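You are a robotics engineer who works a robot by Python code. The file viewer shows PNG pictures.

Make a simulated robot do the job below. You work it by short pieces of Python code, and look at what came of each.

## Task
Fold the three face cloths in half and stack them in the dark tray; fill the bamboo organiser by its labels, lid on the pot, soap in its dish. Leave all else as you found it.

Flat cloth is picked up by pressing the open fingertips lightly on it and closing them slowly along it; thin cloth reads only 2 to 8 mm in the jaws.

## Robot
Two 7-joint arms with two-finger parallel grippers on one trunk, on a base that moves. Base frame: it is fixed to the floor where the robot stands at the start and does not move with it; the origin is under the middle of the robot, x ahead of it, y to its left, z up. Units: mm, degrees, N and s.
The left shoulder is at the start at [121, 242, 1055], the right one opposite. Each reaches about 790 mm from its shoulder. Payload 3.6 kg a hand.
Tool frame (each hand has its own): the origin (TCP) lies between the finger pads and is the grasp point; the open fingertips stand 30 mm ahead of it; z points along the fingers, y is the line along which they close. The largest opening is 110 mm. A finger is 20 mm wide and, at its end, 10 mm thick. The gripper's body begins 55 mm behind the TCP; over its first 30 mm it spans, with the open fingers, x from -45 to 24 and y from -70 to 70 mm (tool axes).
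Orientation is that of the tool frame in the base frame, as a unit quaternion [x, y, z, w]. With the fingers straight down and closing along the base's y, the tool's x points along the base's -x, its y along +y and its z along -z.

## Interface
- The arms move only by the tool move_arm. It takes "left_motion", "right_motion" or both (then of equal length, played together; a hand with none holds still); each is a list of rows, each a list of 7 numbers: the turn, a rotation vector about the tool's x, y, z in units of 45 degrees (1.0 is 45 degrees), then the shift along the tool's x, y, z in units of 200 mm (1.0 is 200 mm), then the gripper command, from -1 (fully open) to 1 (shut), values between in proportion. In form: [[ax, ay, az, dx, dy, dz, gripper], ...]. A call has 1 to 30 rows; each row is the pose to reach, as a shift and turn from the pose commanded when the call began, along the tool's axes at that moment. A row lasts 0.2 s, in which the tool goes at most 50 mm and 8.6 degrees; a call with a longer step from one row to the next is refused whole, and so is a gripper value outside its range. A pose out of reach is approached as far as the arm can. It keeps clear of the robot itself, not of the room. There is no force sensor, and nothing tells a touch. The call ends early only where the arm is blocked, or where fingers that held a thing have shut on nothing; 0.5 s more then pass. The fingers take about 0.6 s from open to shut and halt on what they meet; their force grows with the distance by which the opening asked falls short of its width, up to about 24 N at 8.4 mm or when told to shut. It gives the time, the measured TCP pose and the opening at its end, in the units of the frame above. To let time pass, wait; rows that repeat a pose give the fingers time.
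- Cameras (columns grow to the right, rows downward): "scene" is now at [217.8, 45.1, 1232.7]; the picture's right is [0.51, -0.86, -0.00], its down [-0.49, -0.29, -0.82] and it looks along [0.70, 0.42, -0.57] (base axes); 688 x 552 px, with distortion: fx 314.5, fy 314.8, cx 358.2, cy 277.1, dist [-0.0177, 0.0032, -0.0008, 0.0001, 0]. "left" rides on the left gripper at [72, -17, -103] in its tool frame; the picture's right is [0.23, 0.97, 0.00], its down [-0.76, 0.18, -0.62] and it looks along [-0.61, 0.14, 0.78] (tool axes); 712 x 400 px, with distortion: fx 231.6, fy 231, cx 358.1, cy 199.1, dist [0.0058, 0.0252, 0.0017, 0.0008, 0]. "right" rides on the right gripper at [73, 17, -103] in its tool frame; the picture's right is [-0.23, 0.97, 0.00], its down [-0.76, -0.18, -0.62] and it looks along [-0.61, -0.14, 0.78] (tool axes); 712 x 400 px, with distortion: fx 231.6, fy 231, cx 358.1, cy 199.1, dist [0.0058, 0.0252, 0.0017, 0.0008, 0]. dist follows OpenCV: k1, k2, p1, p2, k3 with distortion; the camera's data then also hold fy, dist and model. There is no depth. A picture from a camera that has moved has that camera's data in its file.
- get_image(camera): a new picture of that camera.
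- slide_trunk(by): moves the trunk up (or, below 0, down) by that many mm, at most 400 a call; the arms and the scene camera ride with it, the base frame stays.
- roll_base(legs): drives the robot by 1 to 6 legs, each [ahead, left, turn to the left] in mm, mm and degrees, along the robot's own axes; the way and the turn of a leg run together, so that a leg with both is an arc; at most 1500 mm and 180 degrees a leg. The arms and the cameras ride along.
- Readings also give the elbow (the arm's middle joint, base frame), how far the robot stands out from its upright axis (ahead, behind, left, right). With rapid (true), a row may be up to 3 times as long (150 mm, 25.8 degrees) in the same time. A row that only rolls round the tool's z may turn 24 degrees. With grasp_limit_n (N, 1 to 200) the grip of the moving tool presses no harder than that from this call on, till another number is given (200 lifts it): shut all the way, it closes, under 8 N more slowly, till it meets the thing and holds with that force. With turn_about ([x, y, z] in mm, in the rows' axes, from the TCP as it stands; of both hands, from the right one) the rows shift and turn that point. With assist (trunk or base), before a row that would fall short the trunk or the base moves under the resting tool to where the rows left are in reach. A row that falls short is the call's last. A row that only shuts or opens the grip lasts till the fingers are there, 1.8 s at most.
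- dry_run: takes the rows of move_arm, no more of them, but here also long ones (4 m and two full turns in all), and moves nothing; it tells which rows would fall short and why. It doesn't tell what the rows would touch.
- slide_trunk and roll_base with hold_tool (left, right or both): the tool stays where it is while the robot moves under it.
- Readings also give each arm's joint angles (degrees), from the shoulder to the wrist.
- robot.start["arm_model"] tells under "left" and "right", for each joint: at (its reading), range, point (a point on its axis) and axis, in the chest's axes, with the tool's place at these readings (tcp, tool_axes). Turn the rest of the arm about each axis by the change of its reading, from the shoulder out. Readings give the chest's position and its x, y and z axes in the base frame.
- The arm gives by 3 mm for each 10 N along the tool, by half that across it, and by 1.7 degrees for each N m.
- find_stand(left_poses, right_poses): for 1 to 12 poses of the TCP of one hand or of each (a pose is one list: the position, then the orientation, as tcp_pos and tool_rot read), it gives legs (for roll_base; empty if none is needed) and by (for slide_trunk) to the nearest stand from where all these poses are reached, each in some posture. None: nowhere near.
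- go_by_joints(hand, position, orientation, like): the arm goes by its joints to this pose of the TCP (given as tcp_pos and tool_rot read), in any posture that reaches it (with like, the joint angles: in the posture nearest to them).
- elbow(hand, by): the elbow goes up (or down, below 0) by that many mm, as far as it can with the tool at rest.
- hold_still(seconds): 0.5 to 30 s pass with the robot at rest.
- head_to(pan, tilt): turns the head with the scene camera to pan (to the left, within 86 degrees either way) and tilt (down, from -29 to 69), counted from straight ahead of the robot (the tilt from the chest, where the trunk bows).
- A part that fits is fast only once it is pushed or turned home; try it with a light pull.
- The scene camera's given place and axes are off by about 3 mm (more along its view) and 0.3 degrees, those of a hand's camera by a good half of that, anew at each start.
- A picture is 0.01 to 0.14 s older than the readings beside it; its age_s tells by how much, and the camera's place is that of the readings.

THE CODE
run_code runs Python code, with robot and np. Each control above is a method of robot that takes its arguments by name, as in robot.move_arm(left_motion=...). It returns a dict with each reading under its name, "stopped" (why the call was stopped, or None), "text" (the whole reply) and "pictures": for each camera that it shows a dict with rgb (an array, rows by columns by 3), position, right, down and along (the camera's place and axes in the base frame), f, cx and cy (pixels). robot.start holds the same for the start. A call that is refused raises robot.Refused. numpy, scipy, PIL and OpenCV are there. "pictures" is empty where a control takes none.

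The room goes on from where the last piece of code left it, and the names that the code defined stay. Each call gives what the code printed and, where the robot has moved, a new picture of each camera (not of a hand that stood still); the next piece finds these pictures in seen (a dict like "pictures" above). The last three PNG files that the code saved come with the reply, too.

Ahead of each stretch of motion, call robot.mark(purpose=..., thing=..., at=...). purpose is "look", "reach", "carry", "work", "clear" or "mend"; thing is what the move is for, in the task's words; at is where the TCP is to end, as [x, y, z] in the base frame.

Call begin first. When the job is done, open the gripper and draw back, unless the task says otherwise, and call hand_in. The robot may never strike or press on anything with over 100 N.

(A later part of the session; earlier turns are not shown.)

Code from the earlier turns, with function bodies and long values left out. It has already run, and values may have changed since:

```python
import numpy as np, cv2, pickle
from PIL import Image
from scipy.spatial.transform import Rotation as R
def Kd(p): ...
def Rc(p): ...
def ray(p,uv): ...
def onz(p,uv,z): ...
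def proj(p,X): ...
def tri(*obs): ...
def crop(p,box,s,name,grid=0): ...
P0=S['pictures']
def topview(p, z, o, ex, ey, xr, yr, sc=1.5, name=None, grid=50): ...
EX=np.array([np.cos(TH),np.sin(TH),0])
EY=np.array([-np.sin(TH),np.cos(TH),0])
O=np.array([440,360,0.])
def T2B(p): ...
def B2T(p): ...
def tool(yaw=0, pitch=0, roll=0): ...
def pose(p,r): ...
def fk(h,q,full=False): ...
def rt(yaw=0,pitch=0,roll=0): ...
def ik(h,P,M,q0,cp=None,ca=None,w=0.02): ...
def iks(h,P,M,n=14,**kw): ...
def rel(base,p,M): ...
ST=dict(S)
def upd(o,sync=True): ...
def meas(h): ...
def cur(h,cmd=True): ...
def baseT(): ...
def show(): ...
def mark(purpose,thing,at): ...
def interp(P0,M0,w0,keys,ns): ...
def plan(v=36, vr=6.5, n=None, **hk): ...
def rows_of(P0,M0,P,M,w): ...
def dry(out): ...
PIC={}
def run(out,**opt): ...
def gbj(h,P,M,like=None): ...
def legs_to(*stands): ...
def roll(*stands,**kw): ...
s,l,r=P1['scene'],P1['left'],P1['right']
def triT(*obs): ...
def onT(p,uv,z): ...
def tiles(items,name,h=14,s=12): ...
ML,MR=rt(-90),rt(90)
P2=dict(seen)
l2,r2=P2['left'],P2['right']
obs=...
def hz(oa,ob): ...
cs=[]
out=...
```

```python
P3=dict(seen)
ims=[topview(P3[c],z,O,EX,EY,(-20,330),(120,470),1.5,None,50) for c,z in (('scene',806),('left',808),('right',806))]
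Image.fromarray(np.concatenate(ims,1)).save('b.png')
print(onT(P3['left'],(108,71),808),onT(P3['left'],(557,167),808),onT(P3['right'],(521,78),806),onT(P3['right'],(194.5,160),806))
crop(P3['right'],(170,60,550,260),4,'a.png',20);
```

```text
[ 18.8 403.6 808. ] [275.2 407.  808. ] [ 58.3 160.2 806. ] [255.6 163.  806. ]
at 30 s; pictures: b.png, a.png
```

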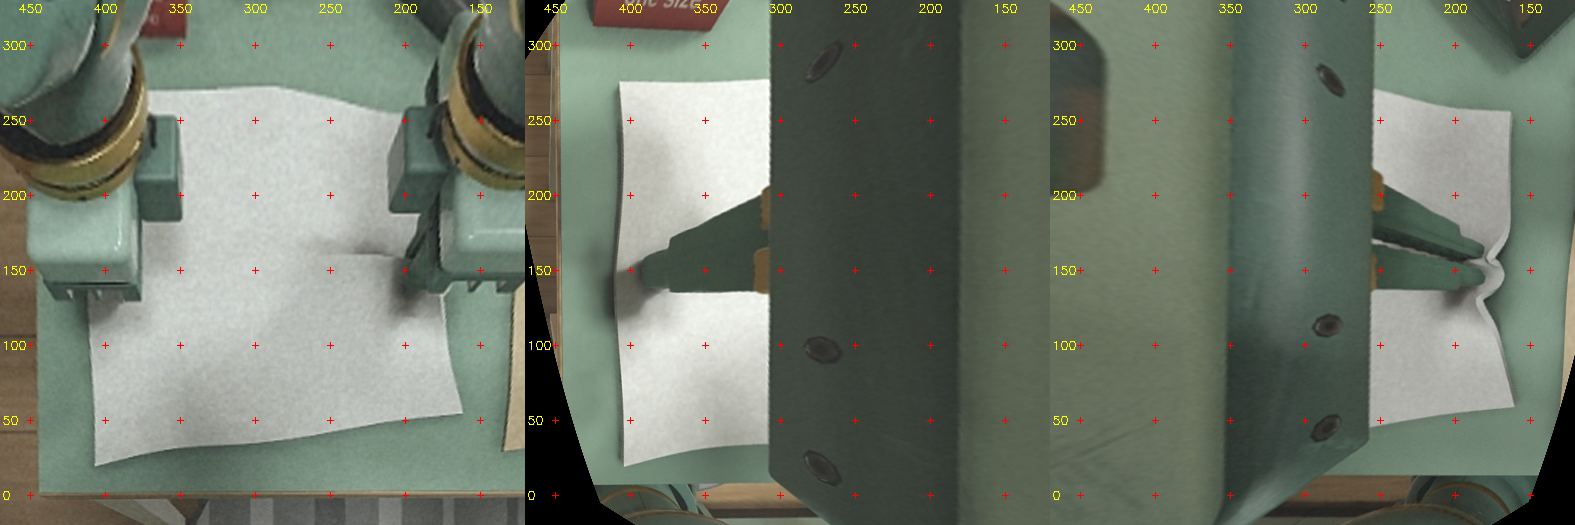

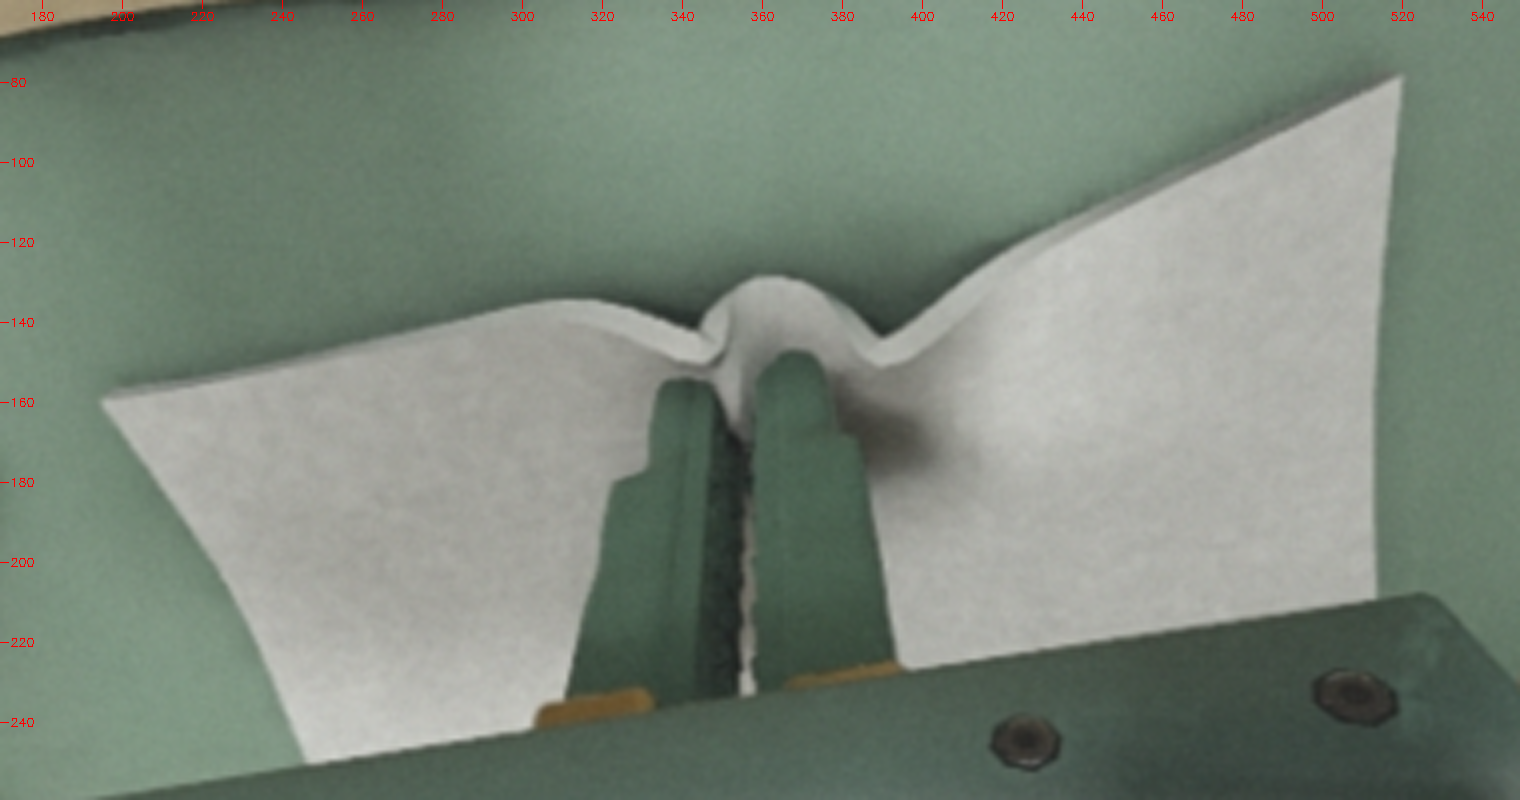

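```python
mark('mend','white face cloth',[149,384,833])
out=plan(left=[([149,384,843],ML,6),([149,384,842],ML,44),([149,384,832.5],ML,44)],n=[1,2,3])
run(out); show()
e=cur('left',False)[0][2]-832.5
if e>2:
    mark('work','white face cloth',[149,384,833])
    out=plan(left=[(None,None,20),(None,None,0)],n=[2,2]); run(out); show()
```

```text
left [148.6 382.4 835.2] z [-0. -0. -1.] x [ 0.  1. -0.] w 44.0 [110.  27. -99. 122. 118. -99.  35.] err [-0.4 -1.6  2.7]
right [152.5 187.1 838.4] z [-0.01  0.   -1.  ] x [-0. -1. -0.] w 4.8 [109.  38. -98. 126. 118. -99.  29.] err [-2.5 -0.9  3.7]
base [-275.8  300.6    0.2] t 31.6 stopped None chest [169.3, 589.0, 1063.4] trunk [-172.0, 591.0]
left [147.7 382.1 835.7] z [ 0. -0. -1.] x [ 0.  1. -0.] w 4.4 [110.  27. -99. 122. 119. -99.  36.] err [-1.3 -1.9  3.2]
right [152.5 187.1 838.4] z [-0.01  0.   -1.  ] x [-0. -1. -0.] w 4.8 [109.  38. -98. 126. 118. -99.  29.] err [-2.5 -0.9  3.7]
base [-275.8  300.6    0.2] t 33.8 stopped None chest [168.9, 588.6, 1063.3] trunk [-172.0, 591.0]
at 34 s; pictures: scene, left
```

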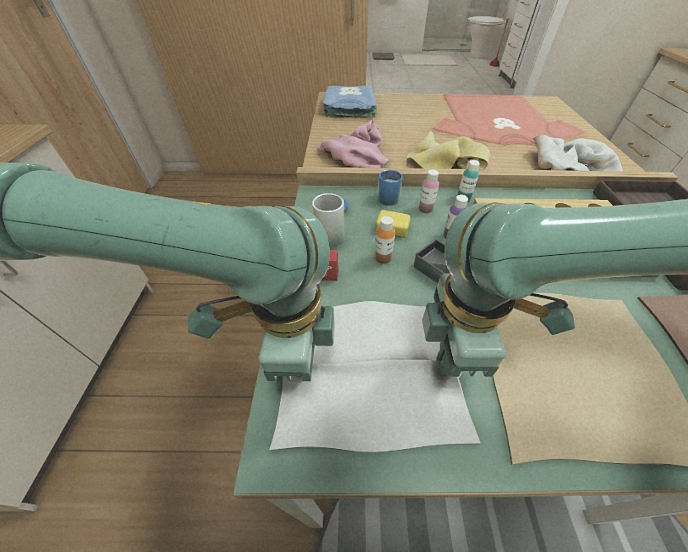

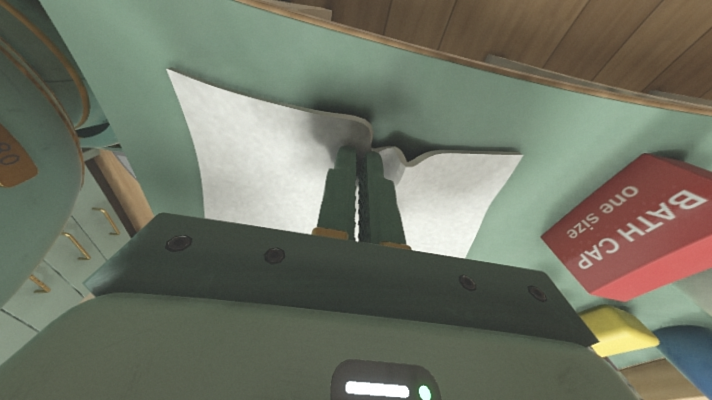

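```python
mark('work','white face cloth',[150,286,1005])
out=plan(left=[([150,383.5,1004],ML,0)],right=[([152,188.5,1006],MR,0)],n=[9])
dry(out); run(out); show()
```

```text
dry 9 rows: every row is in reach
left [ 149.7  382.  1004.8] z [ 0. -0. -1.] x [ 0.  1. -0.] w 4.2 [ 133.   27.  -91.  116.  151. -109.   34.] err [-0.3 -1.5  0.8]
right [ 150.9  187.6 1006.5] z [-0.  0. -1.] x [-0. -1. -0.] w 4.6 [ 134.   38.  -92.  121.  151. -110.   29.] err [-1.1 -0.9  0.5]
base [-275.8  300.6    0.2] t 36.2 stopped None chest [170.8, 589.3, 1062.9] trunk [-172.0, 591.0]
at 36 s; pictures: scene, right, left
```

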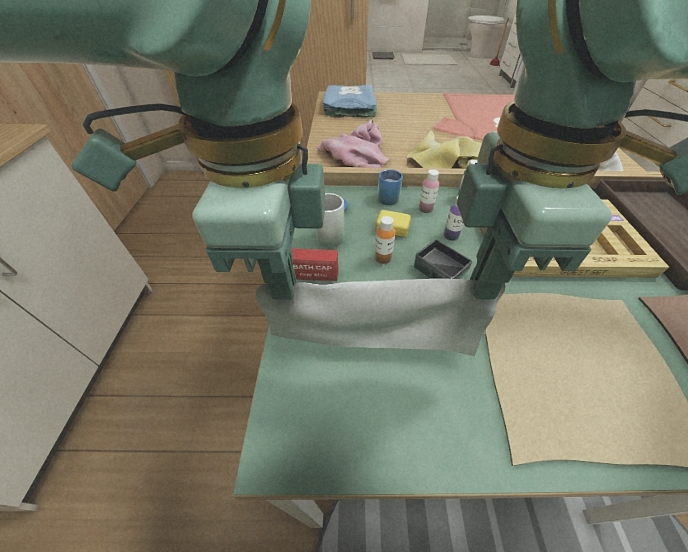

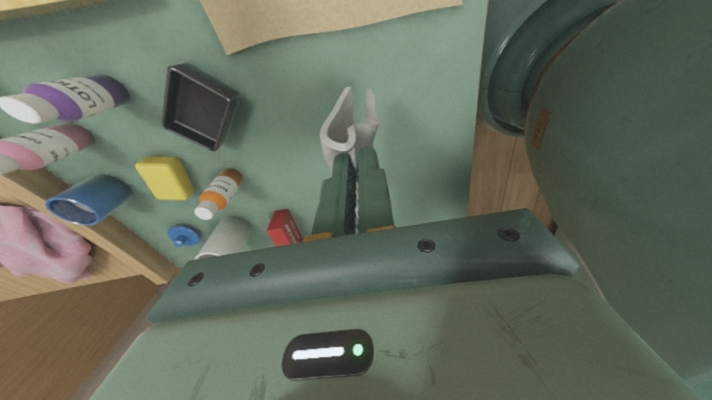

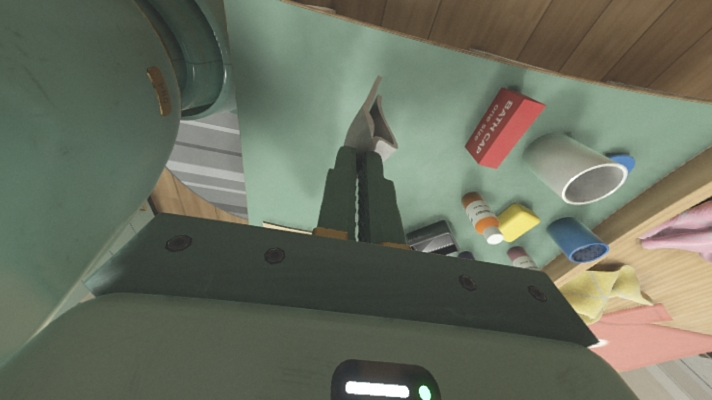

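```python
P4=dict(seen); s4,l4,r4=P4['scene'],P4['left'],P4['right']
print(triT((s4,(271,334)),(l4,(381,76))),triT((s4,(475,355)),(r4,(370,88))))
a=crop(l4,(320,60,430,180),6,'a.png',20); b=crop(r4,(300,60,410,180),6,'a.png',20)
Image.fromarray(np.concatenate([a,b],1)).save('a.png')
crop(s4,(240,250,520,380),5,'b.png',20)
s0=P0['scene']; crop(s0,(395,200,505,300),10,'c.png',10);
```

```text
(array([161.5, 416.7, 871.3]), [2.4, 2.4]) (array([134.5, 170.7, 868.4]), [0.8, 0.8])
at 36 s; pictures: a.png, b.png, c.png
```

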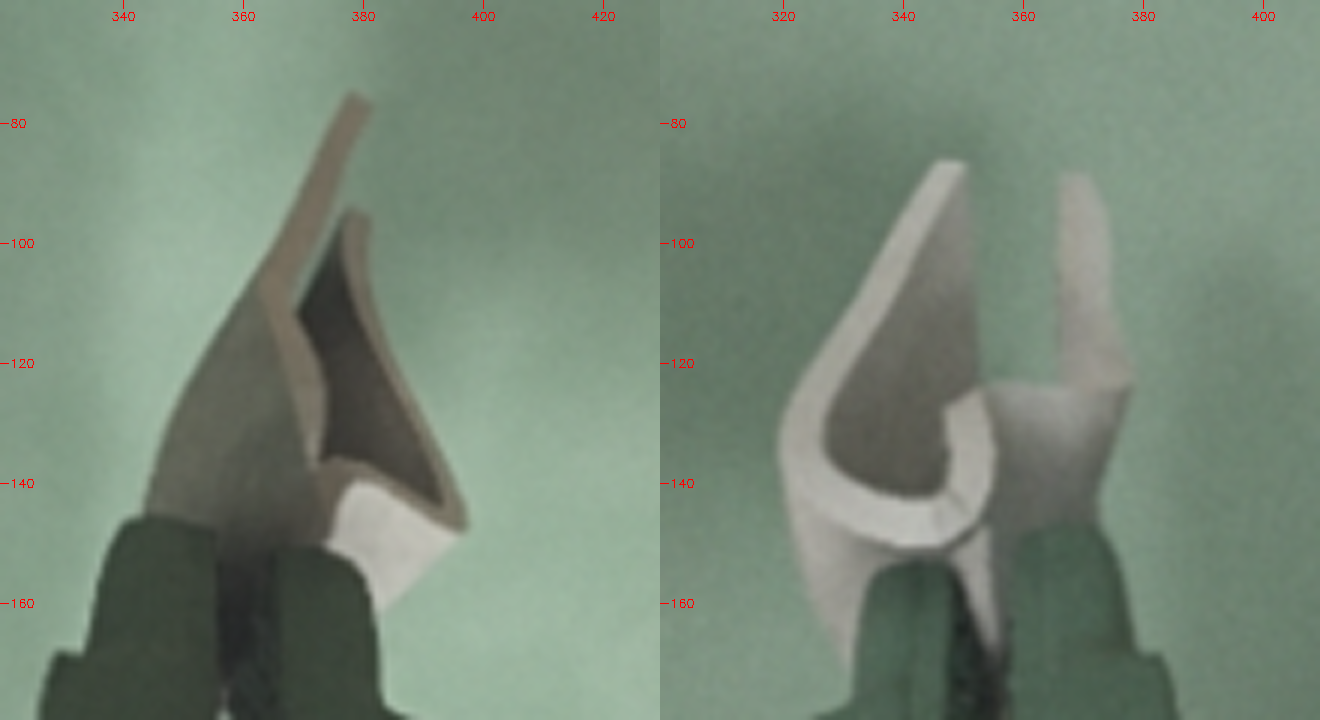

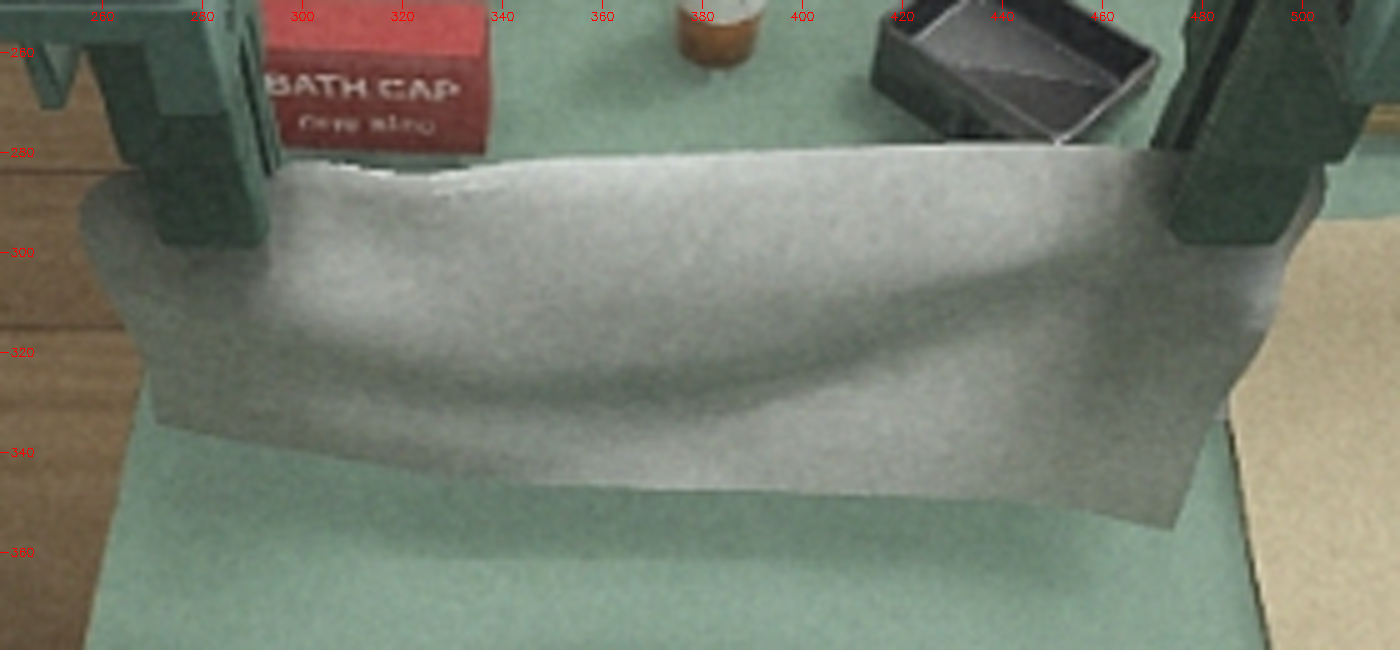

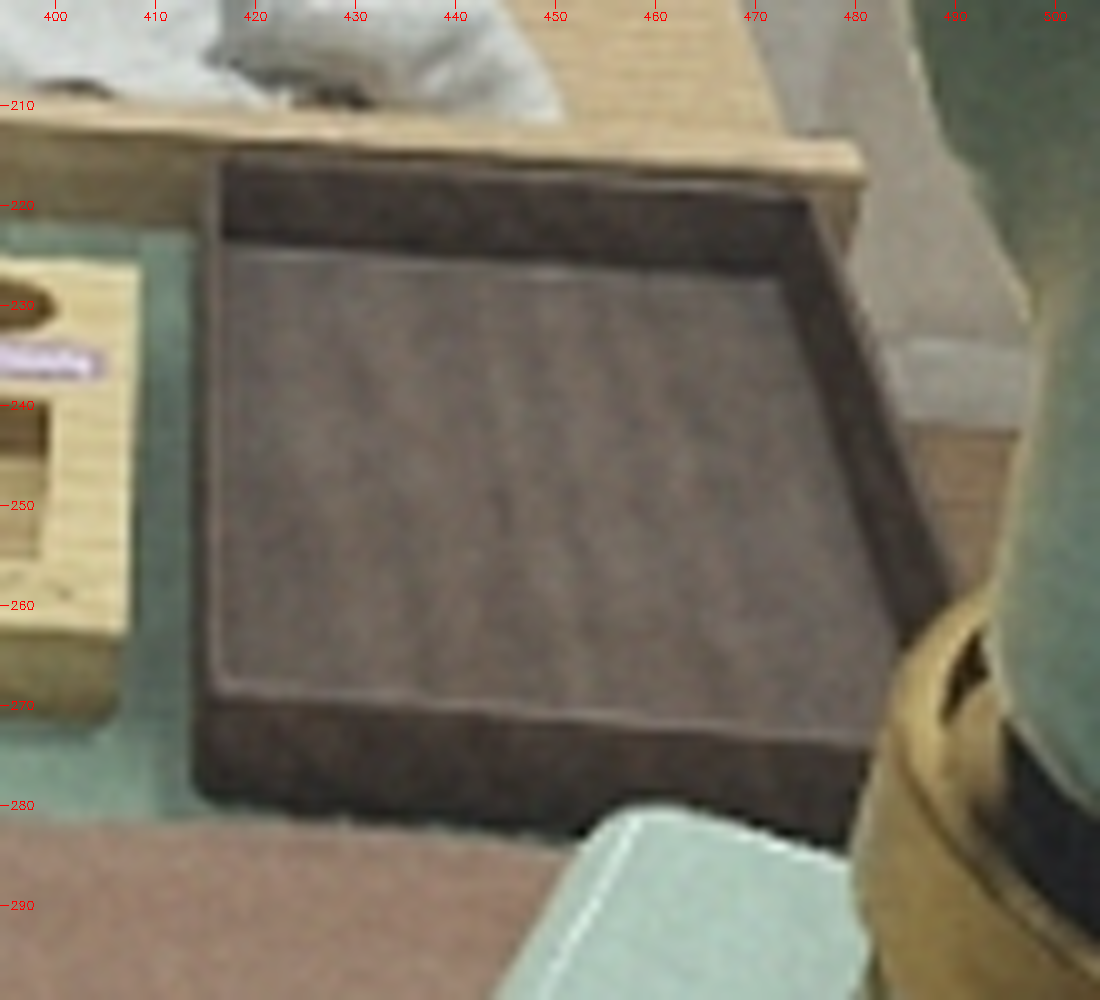

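```python
mark('carry','white face cloth',[443,-400,1005])
print(legs_to((-300,-600,0),(443,-830,90)))
roll((-300,-600,0),(443,-830,90)); show()
```

```text
[[-25.78830380864977, -900.5722185718403, -0.1999999999999993], [402.90925782289105, -764.1924129857172, 90.0]]
roll [ 437.1 -841.7   89.7] None 48.2
left [ 359.3 -414.8 1003.5] z [ 0.  0. -1.] x [-1.    0.01 -0.  ] w 3.7 [ 133.   29.  -91.  115.  151. -110.   32.] 
right [ 554.  -414.7 1004.4] z [-0. -0. -1.] x [ 1.   -0.01 -0.  ] w 4.4 [ 134.   35.  -93.  118.  152. -111.   29.] 
base [ 437.1 -841.7   89.7] t 48.2 stopped None chest [1120.7, -161.7, 1059.2] trunk [-172.0, 591.0]
at 48 s; pictures: scene, right, left
```

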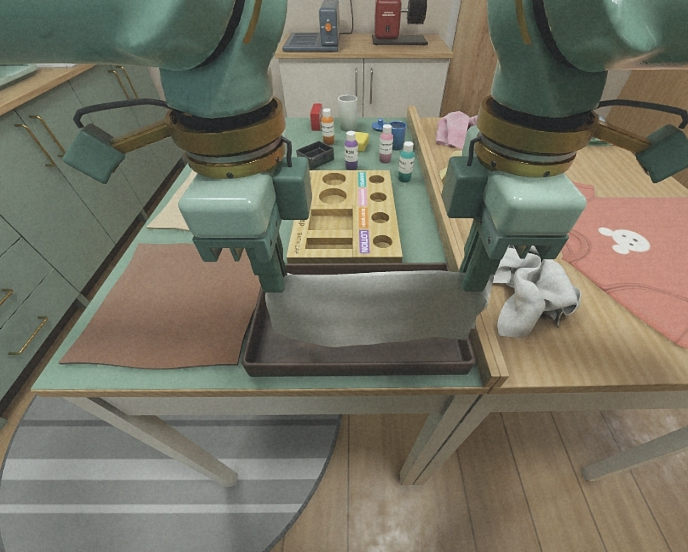

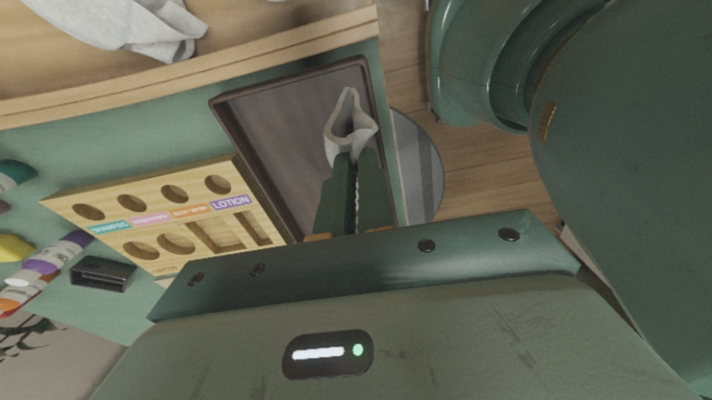

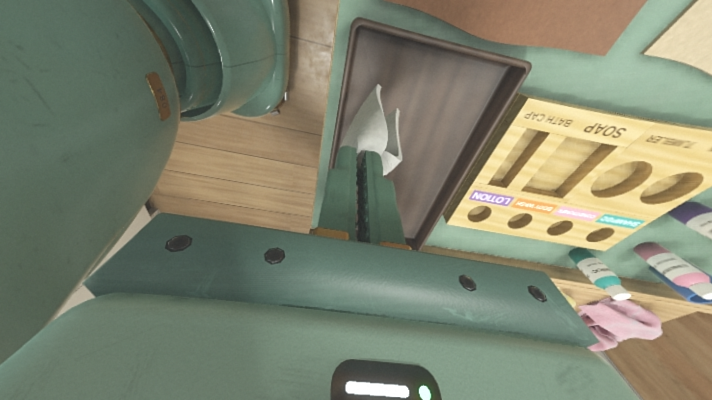

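```python
P5=dict(seen); s5,l5,r5=P5['scene'],P5['left'],P5['right']
obs=[[(s5,(244,366)),(l5,(354,17))],[(s5,(475,364)),(r5,(367,55))],[(s5,(287,261)),(l5,(525,96))],[(s5,(402,259)),(r5,(235,155))]]
for ob in obs: print(triT(*ob))
tiles([x for ob in obs for x in ob],'a.png')
ims=[topview(P5[c],835,O,EX,EY,(260,640),(-480,-200),1.7,None,50) for c in ('scene','left','right')]
Image.fromarray(np.concatenate(ims,1)).save('b.png')
ims=[topview(P5[c],808,O,EX,EY,(260,640),(-480,-200),1.7,None,50) for c in ('scene','left','right')]
Image.fromarray(np.concatenate(ims,1)).save('c.png')
```

```text
(array([ 291.9, -434.5,  830.3]), [1.5, 1.5])
(array([ 591.7, -433.5,  830.7]), [1.0, 1.0])
(array([ 318. , -228.8,  818.4]), [2.1, 2.1])
(array([ 518.2, -231.6,  820.2]), [1.7, 1.7])
at 48 s; pictures: a.png, b.png, c.png
```

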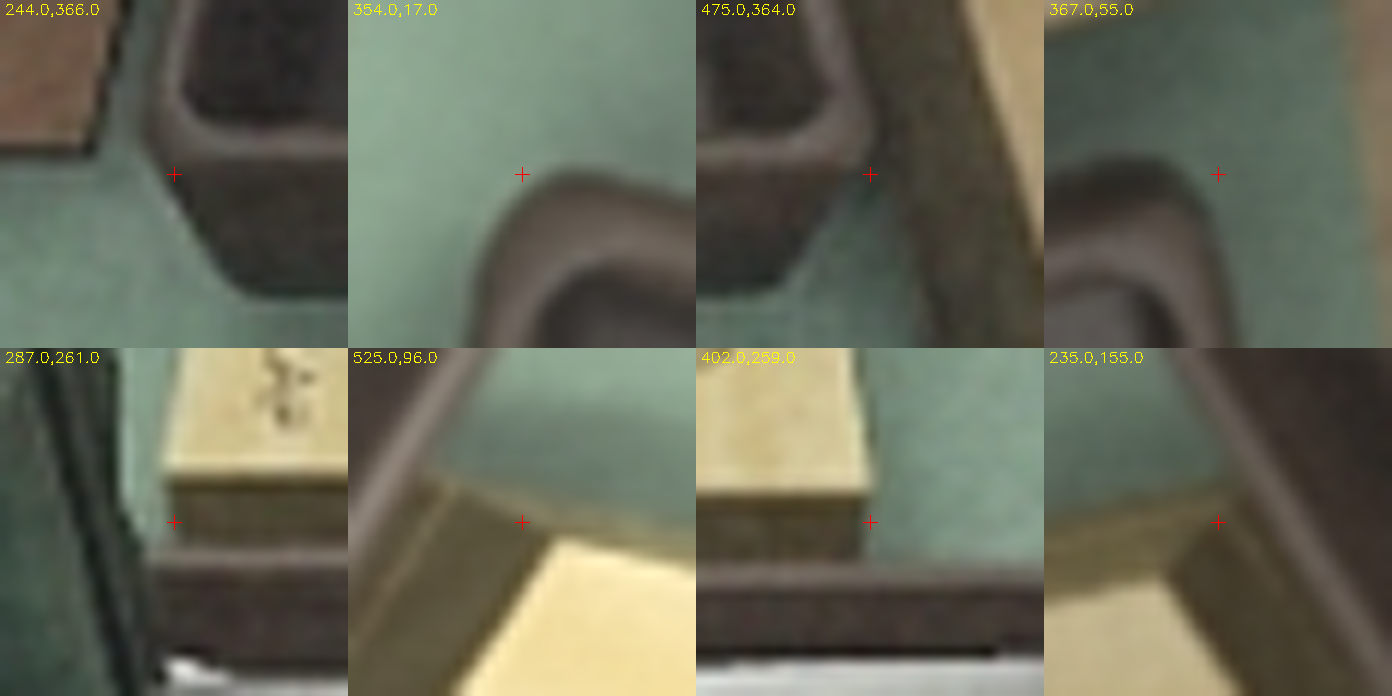

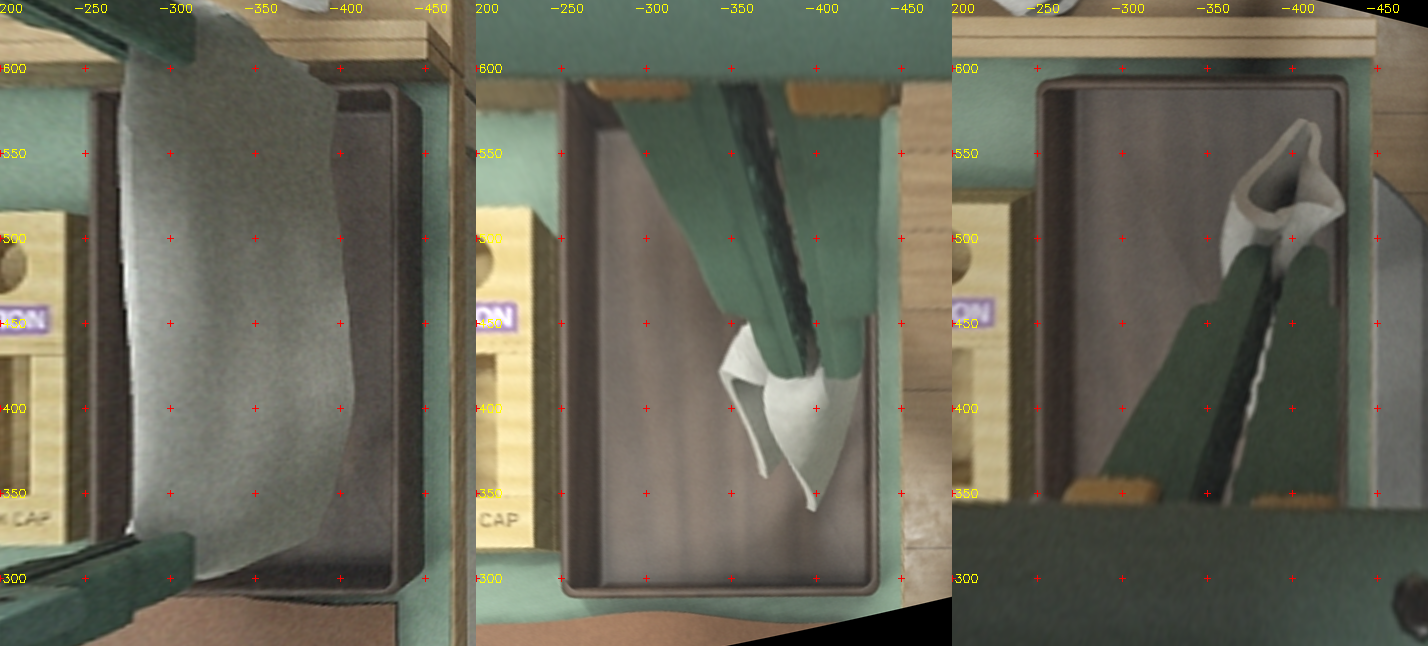

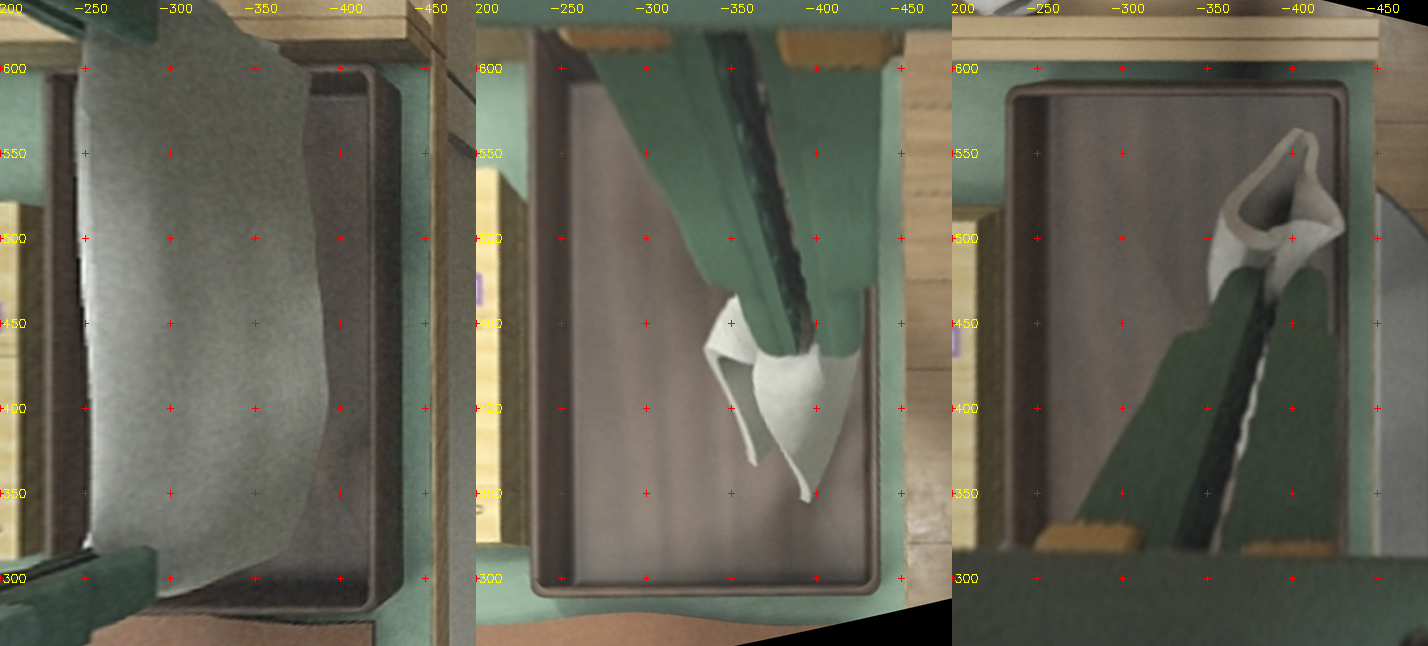

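```python
def Mt(h,tilt): return R.from_euler('x',tilt,degrees=True).as_matrix()@rt(0 if h=='left' else 180)
def tipk(h,x,y,z,tilt,w=None):
    M=Mt(h,tilt); return (np.array([x,y,z])-30*M[:,2],M,w)
def layplan(xl,xr,fl=808,yend=-385):
    ks=[(-240,950,0),(-278,fl+108,4),(-312,fl+76,11),(-345,fl+44,19),(-370,fl+22,24),(yend,fl+16,25)]
    return plan(left=[tipk('left',xl,*k) for k in ks],right=[tipk('right',xr,*k) for k in ks],n=[6,3,3,3,3,2])
out=layplan(343.5,537.5); d=dry(out)
if 'every row' in d['text']:
    mark('carry','white face cloth',out['left'][0][-1]/2+out['right'][0][-1]/2)
    run(out); show()
```

```text
dry 20 rows: every row is in reach
left [ 343.2 -398.   851.6] z [ 0.    0.42 -0.91] x [-1. -0. -0.] w 3.7 [ 112.   31. -102.  136.   96. -106.   51.] err [-0.3 -0.4  0.4]
right [ 536.4 -397.4  852.3] z [ 0.    0.42 -0.91] x [1. 0. 0.] w 4.4 [ 113.   31. -103.  135.   96. -104.   49.] err [-1.1  0.3  1.1]
base [ 436.9 -841.8   89.7] t 54.1 stopped None chest [1120.9, -162.1, 1059.6] trunk [-172.0, 591.0]
at 54 s; pictures: scene, right, left
```

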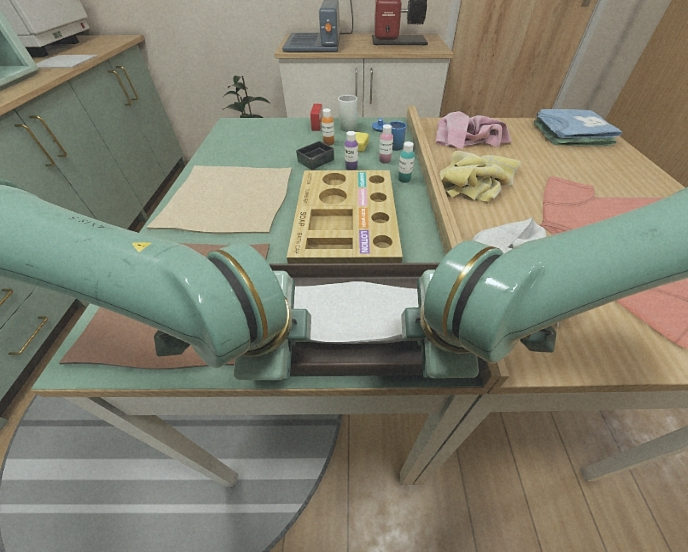

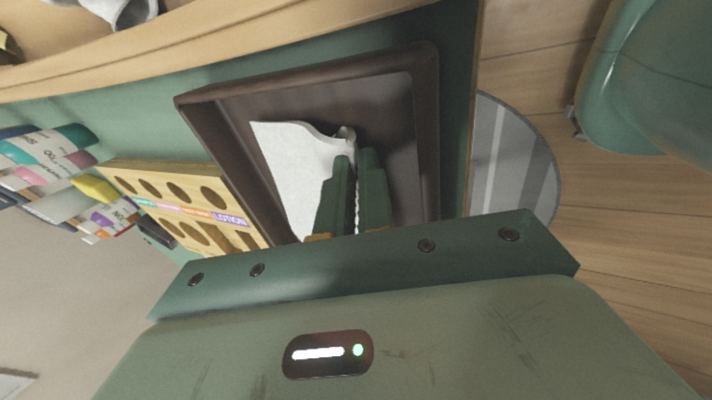

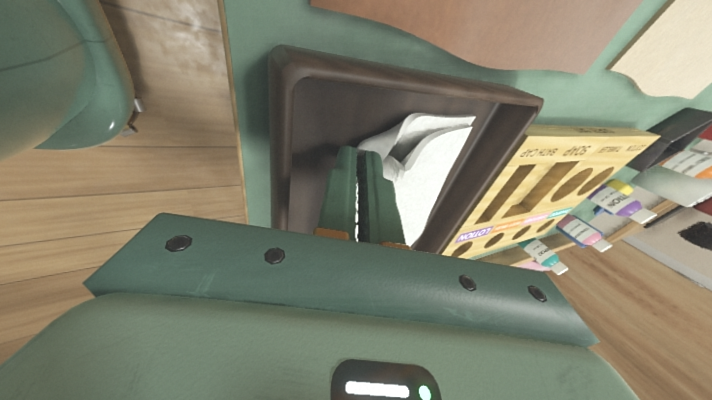

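```python
P6=dict(seen)
ims=[topview(P6[c],811,O,EX,EY,(260,640),(-480,-200),1.7,None,50) for c in ('scene','left','right')]
Image.fromarray(np.concatenate(ims,1)).save('b.png')
a=crop(P6['left'],(320,90,500,250),4,'a.png',20); b=crop(P6['right'],(230,90,410,250),4,'a.png',20)
Image.fromarray(np.concatenate([a,b],1)).save('a.png')
```

```text
at 54 s; pictures: b.png, a.png
```

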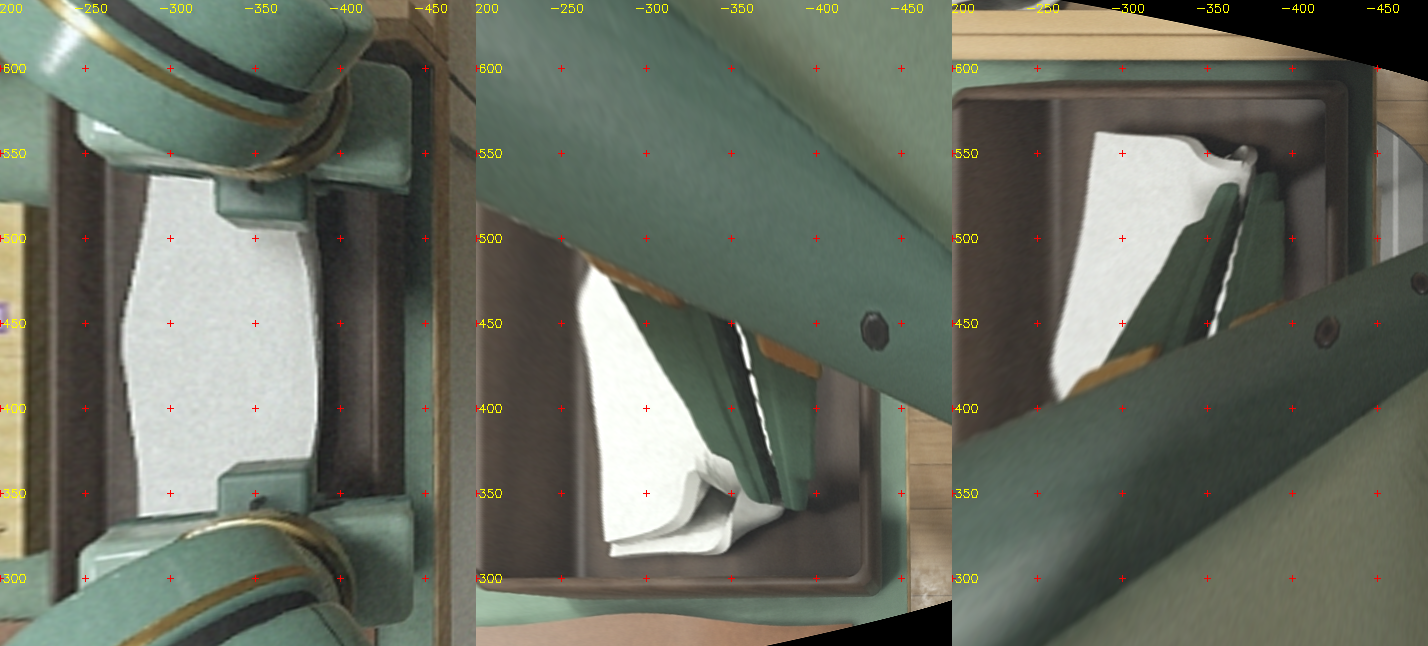

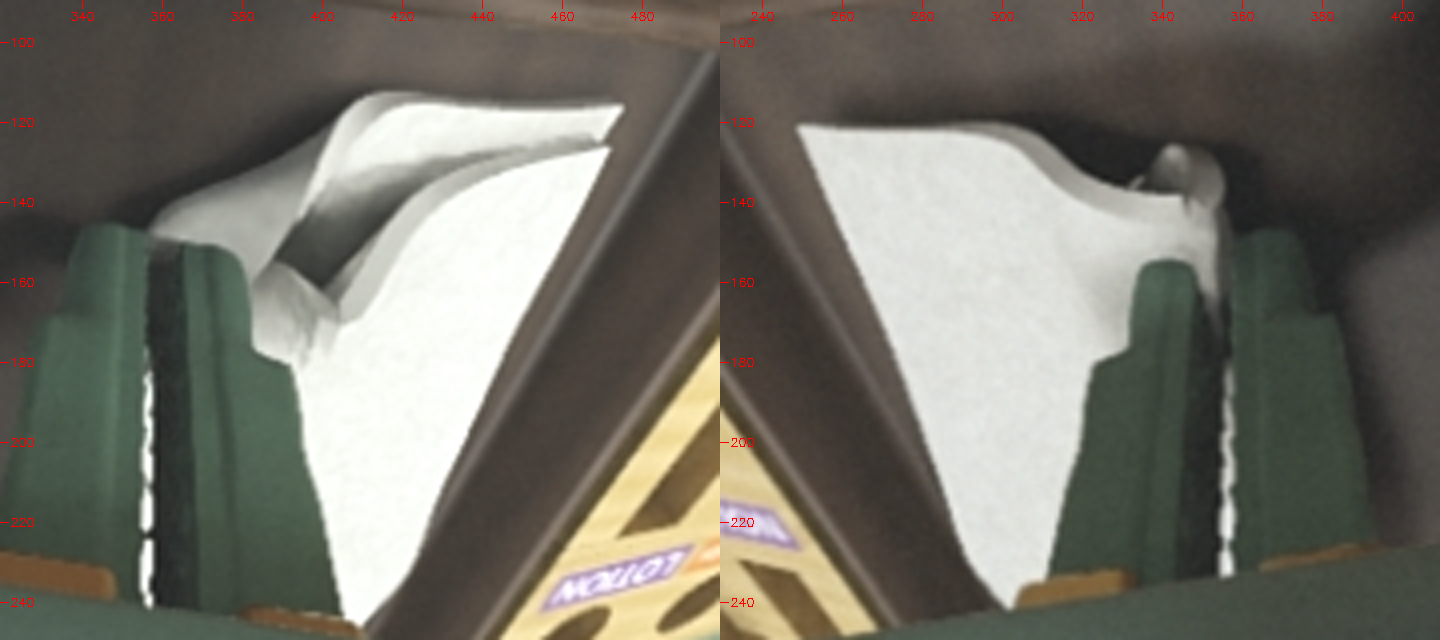

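```python
def relplan(xl,xr,fl=808,yend=-385,top=935):
    b=baseT(); ks=[(yend,fl+16,25,18),(yend-12,fl+42,25,20),(yend-24,fl+80,14,34)]
    return plan(left=[tipk('left',xl,*k) for k in ks]+[([b[0]-99,b[1]+430,top],Mt('left',0),44)],right=[tipk('right',xr,*k) for k in ks]+[([b[0]+99,b[1]+430,top],Mt('right',0),44)],n=[2,3,2,3])
out=relplan(343.5,537.5,top=950); d=dry(out)
if 'every row' in d['text']:
    mark('clear','white face cloth',[437,-412,950])
    run(out); show()
```

```text
dry 10 rows: every row is in reach
left [ 337.9 -412.3  950.5] z [ 0.  0. -1.] x [-1.  0. -0.] w 44.2 [ 125.   33.  -93.  121.  141. -107.   32.] err [-0.1 -0.5  0.5]
right [ 534.1 -411.5  951.1] z [-0.  0. -1.] x [ 1.  0. -0.] w 43.8 [ 126.   32.  -93.  120.  141. -106.   31.] err [-1.9  0.3  1.1]
base [ 436.9 -841.8   89.7] t 56.8 stopped None chest [1120.7, -161.7, 1058.9] trunk [-172.0, 591.0]
at 57 s; pictures: scene, right, left
```

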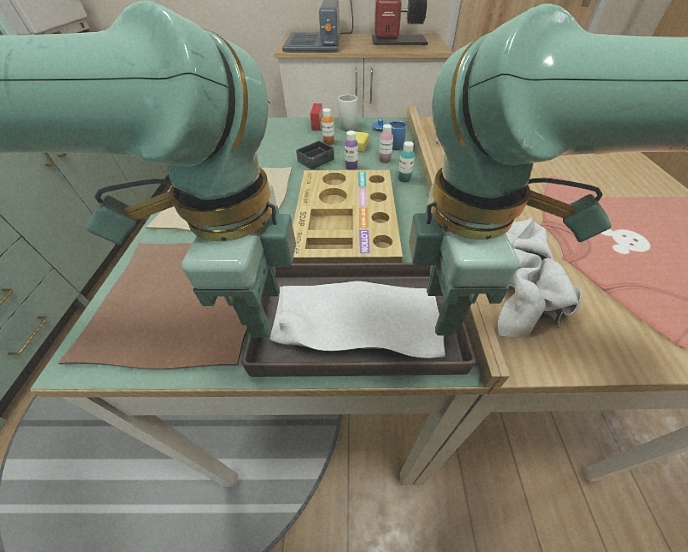

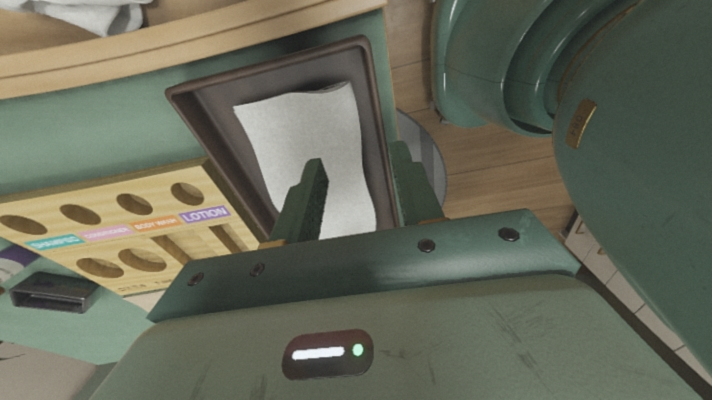

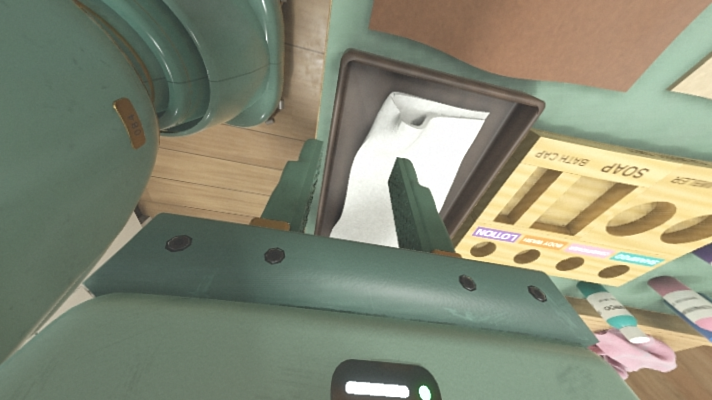

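```python
P7=dict(seen)
ims=[topview(P7[c],813,O,EX,EY,(260,640),(-480,-200),1.7,None,50) for c in ('scene','left','right')]
Image.fromarray(np.concatenate(ims,1)).save('b.png')
a=crop(P7['left'],(340,70,510,210),4,'a.png',20); b=crop(P7['right'],(220,60,390,200),4,'a.png',20)
Image.fromarray(np.concatenate([a,b],1)).save('a.png')
crop(P7['scene'],(240,260,480,380),6,'c.png',20);
```

```text
at 57 s; pictures: b.png, a.png, c.png
```

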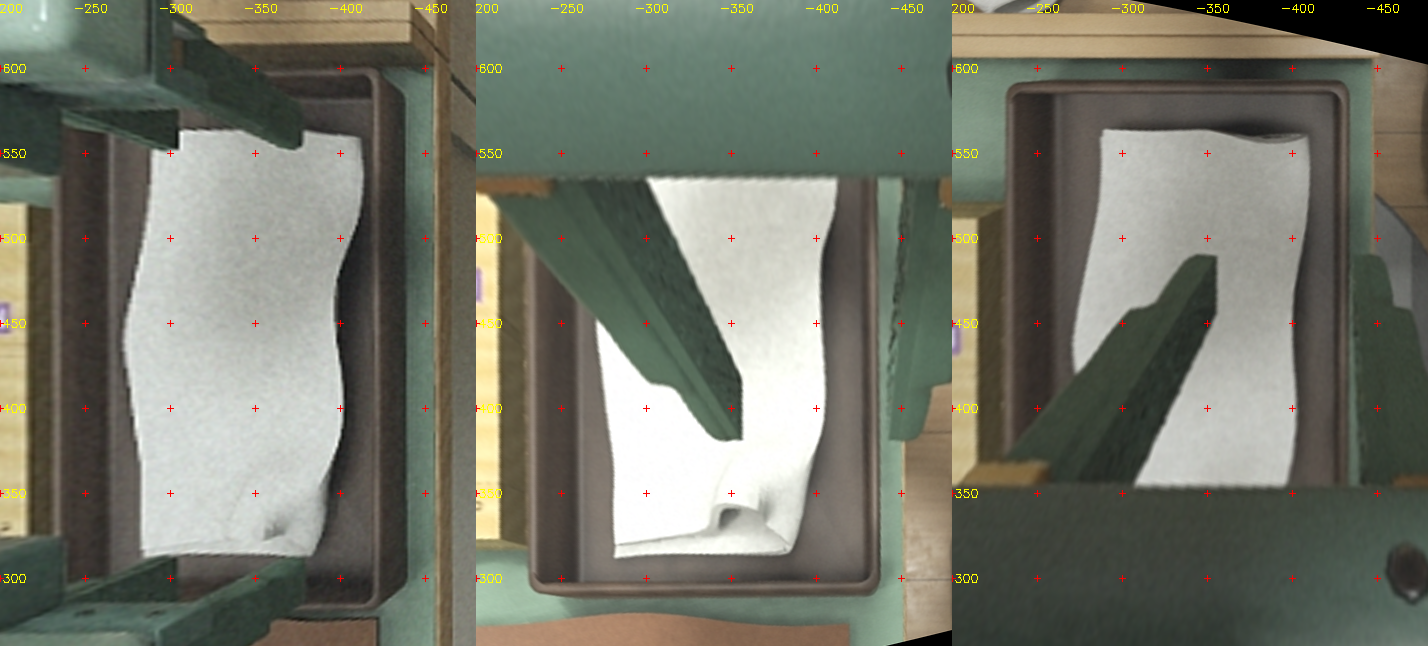

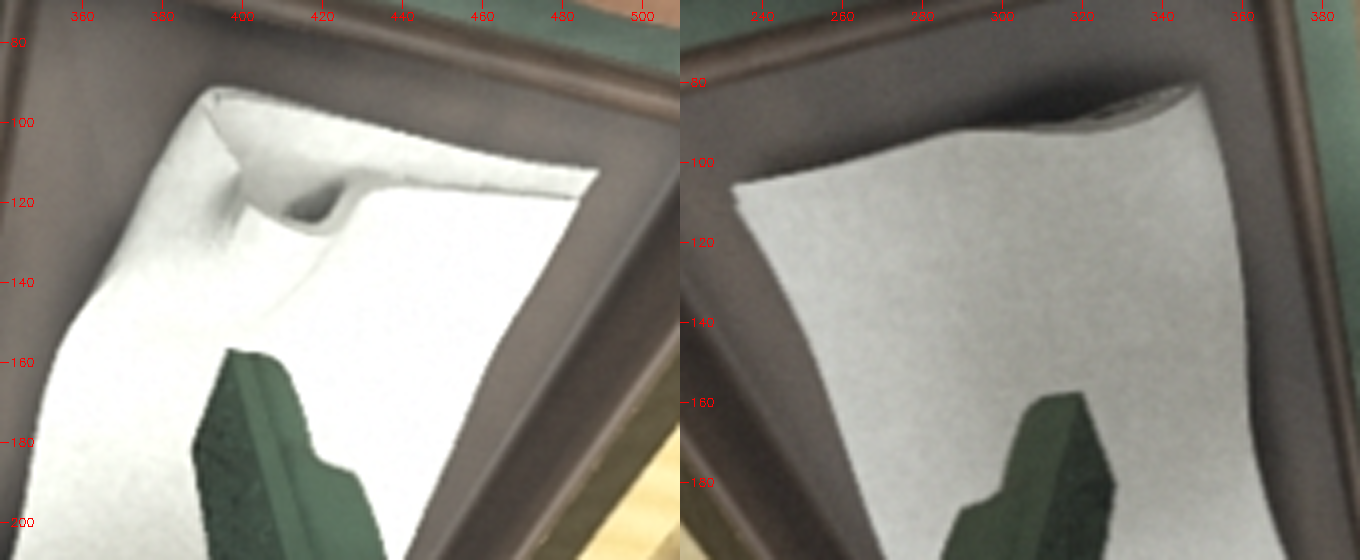

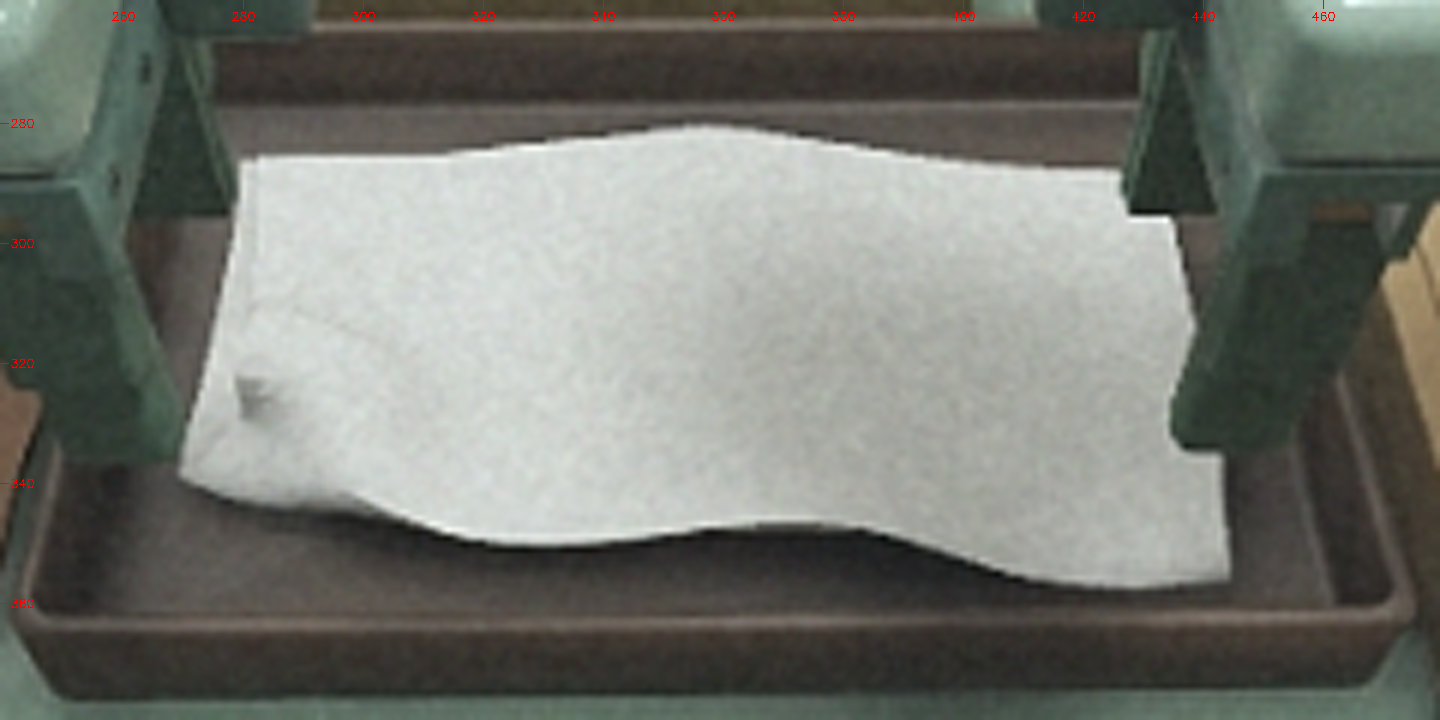

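```python
s7,l7,r7=P7['scene'],P7['left'],P7['right']
print('pucker',triT((s7,(281,322)),(l7,(400,121))),triT((s7,(283,313)),(l7,(420,127))))
print('corner',triT((s7,(279.5,286)),(l7,(489,112))),'fold',triT((s7,(269.5,339)),(l7,(391,92))))
print('r fold',triT((s7,(444.5,356)),(r7,(349,80))))
print('brown',triT((s7,(238,364)),(l7,(370,28))))
ims=[topview(P[c],z,O,EX,EY,(-20,330),(-470,-120),1.5,None,50) for P,c,z in ((P5,'scene',804),(P7,'left',806),(P5,'left',806))]
Image.fromarray(np.concatenate(ims,1)).save('b.png')
```

```text
pucker (array([ 332.7, -373.2,  839.7]), [0.8, 0.8]) (array([ 333.3, -354. ,  837.3]), [1.4, 1.4])
corner (array([ 311.5, -281.9,  811.7]), [0.8, 0.8]) fold (array([ 314.7, -385.9,  817. ]), [0.1, 0.1])
r fold (array([ 560.3, -408.8,  807.8]), [0.3, 0.3])
brown (array([ 273. , -417. ,  802.3]), [0.4, 0.4])
at 57 s; pictures: b.png
```

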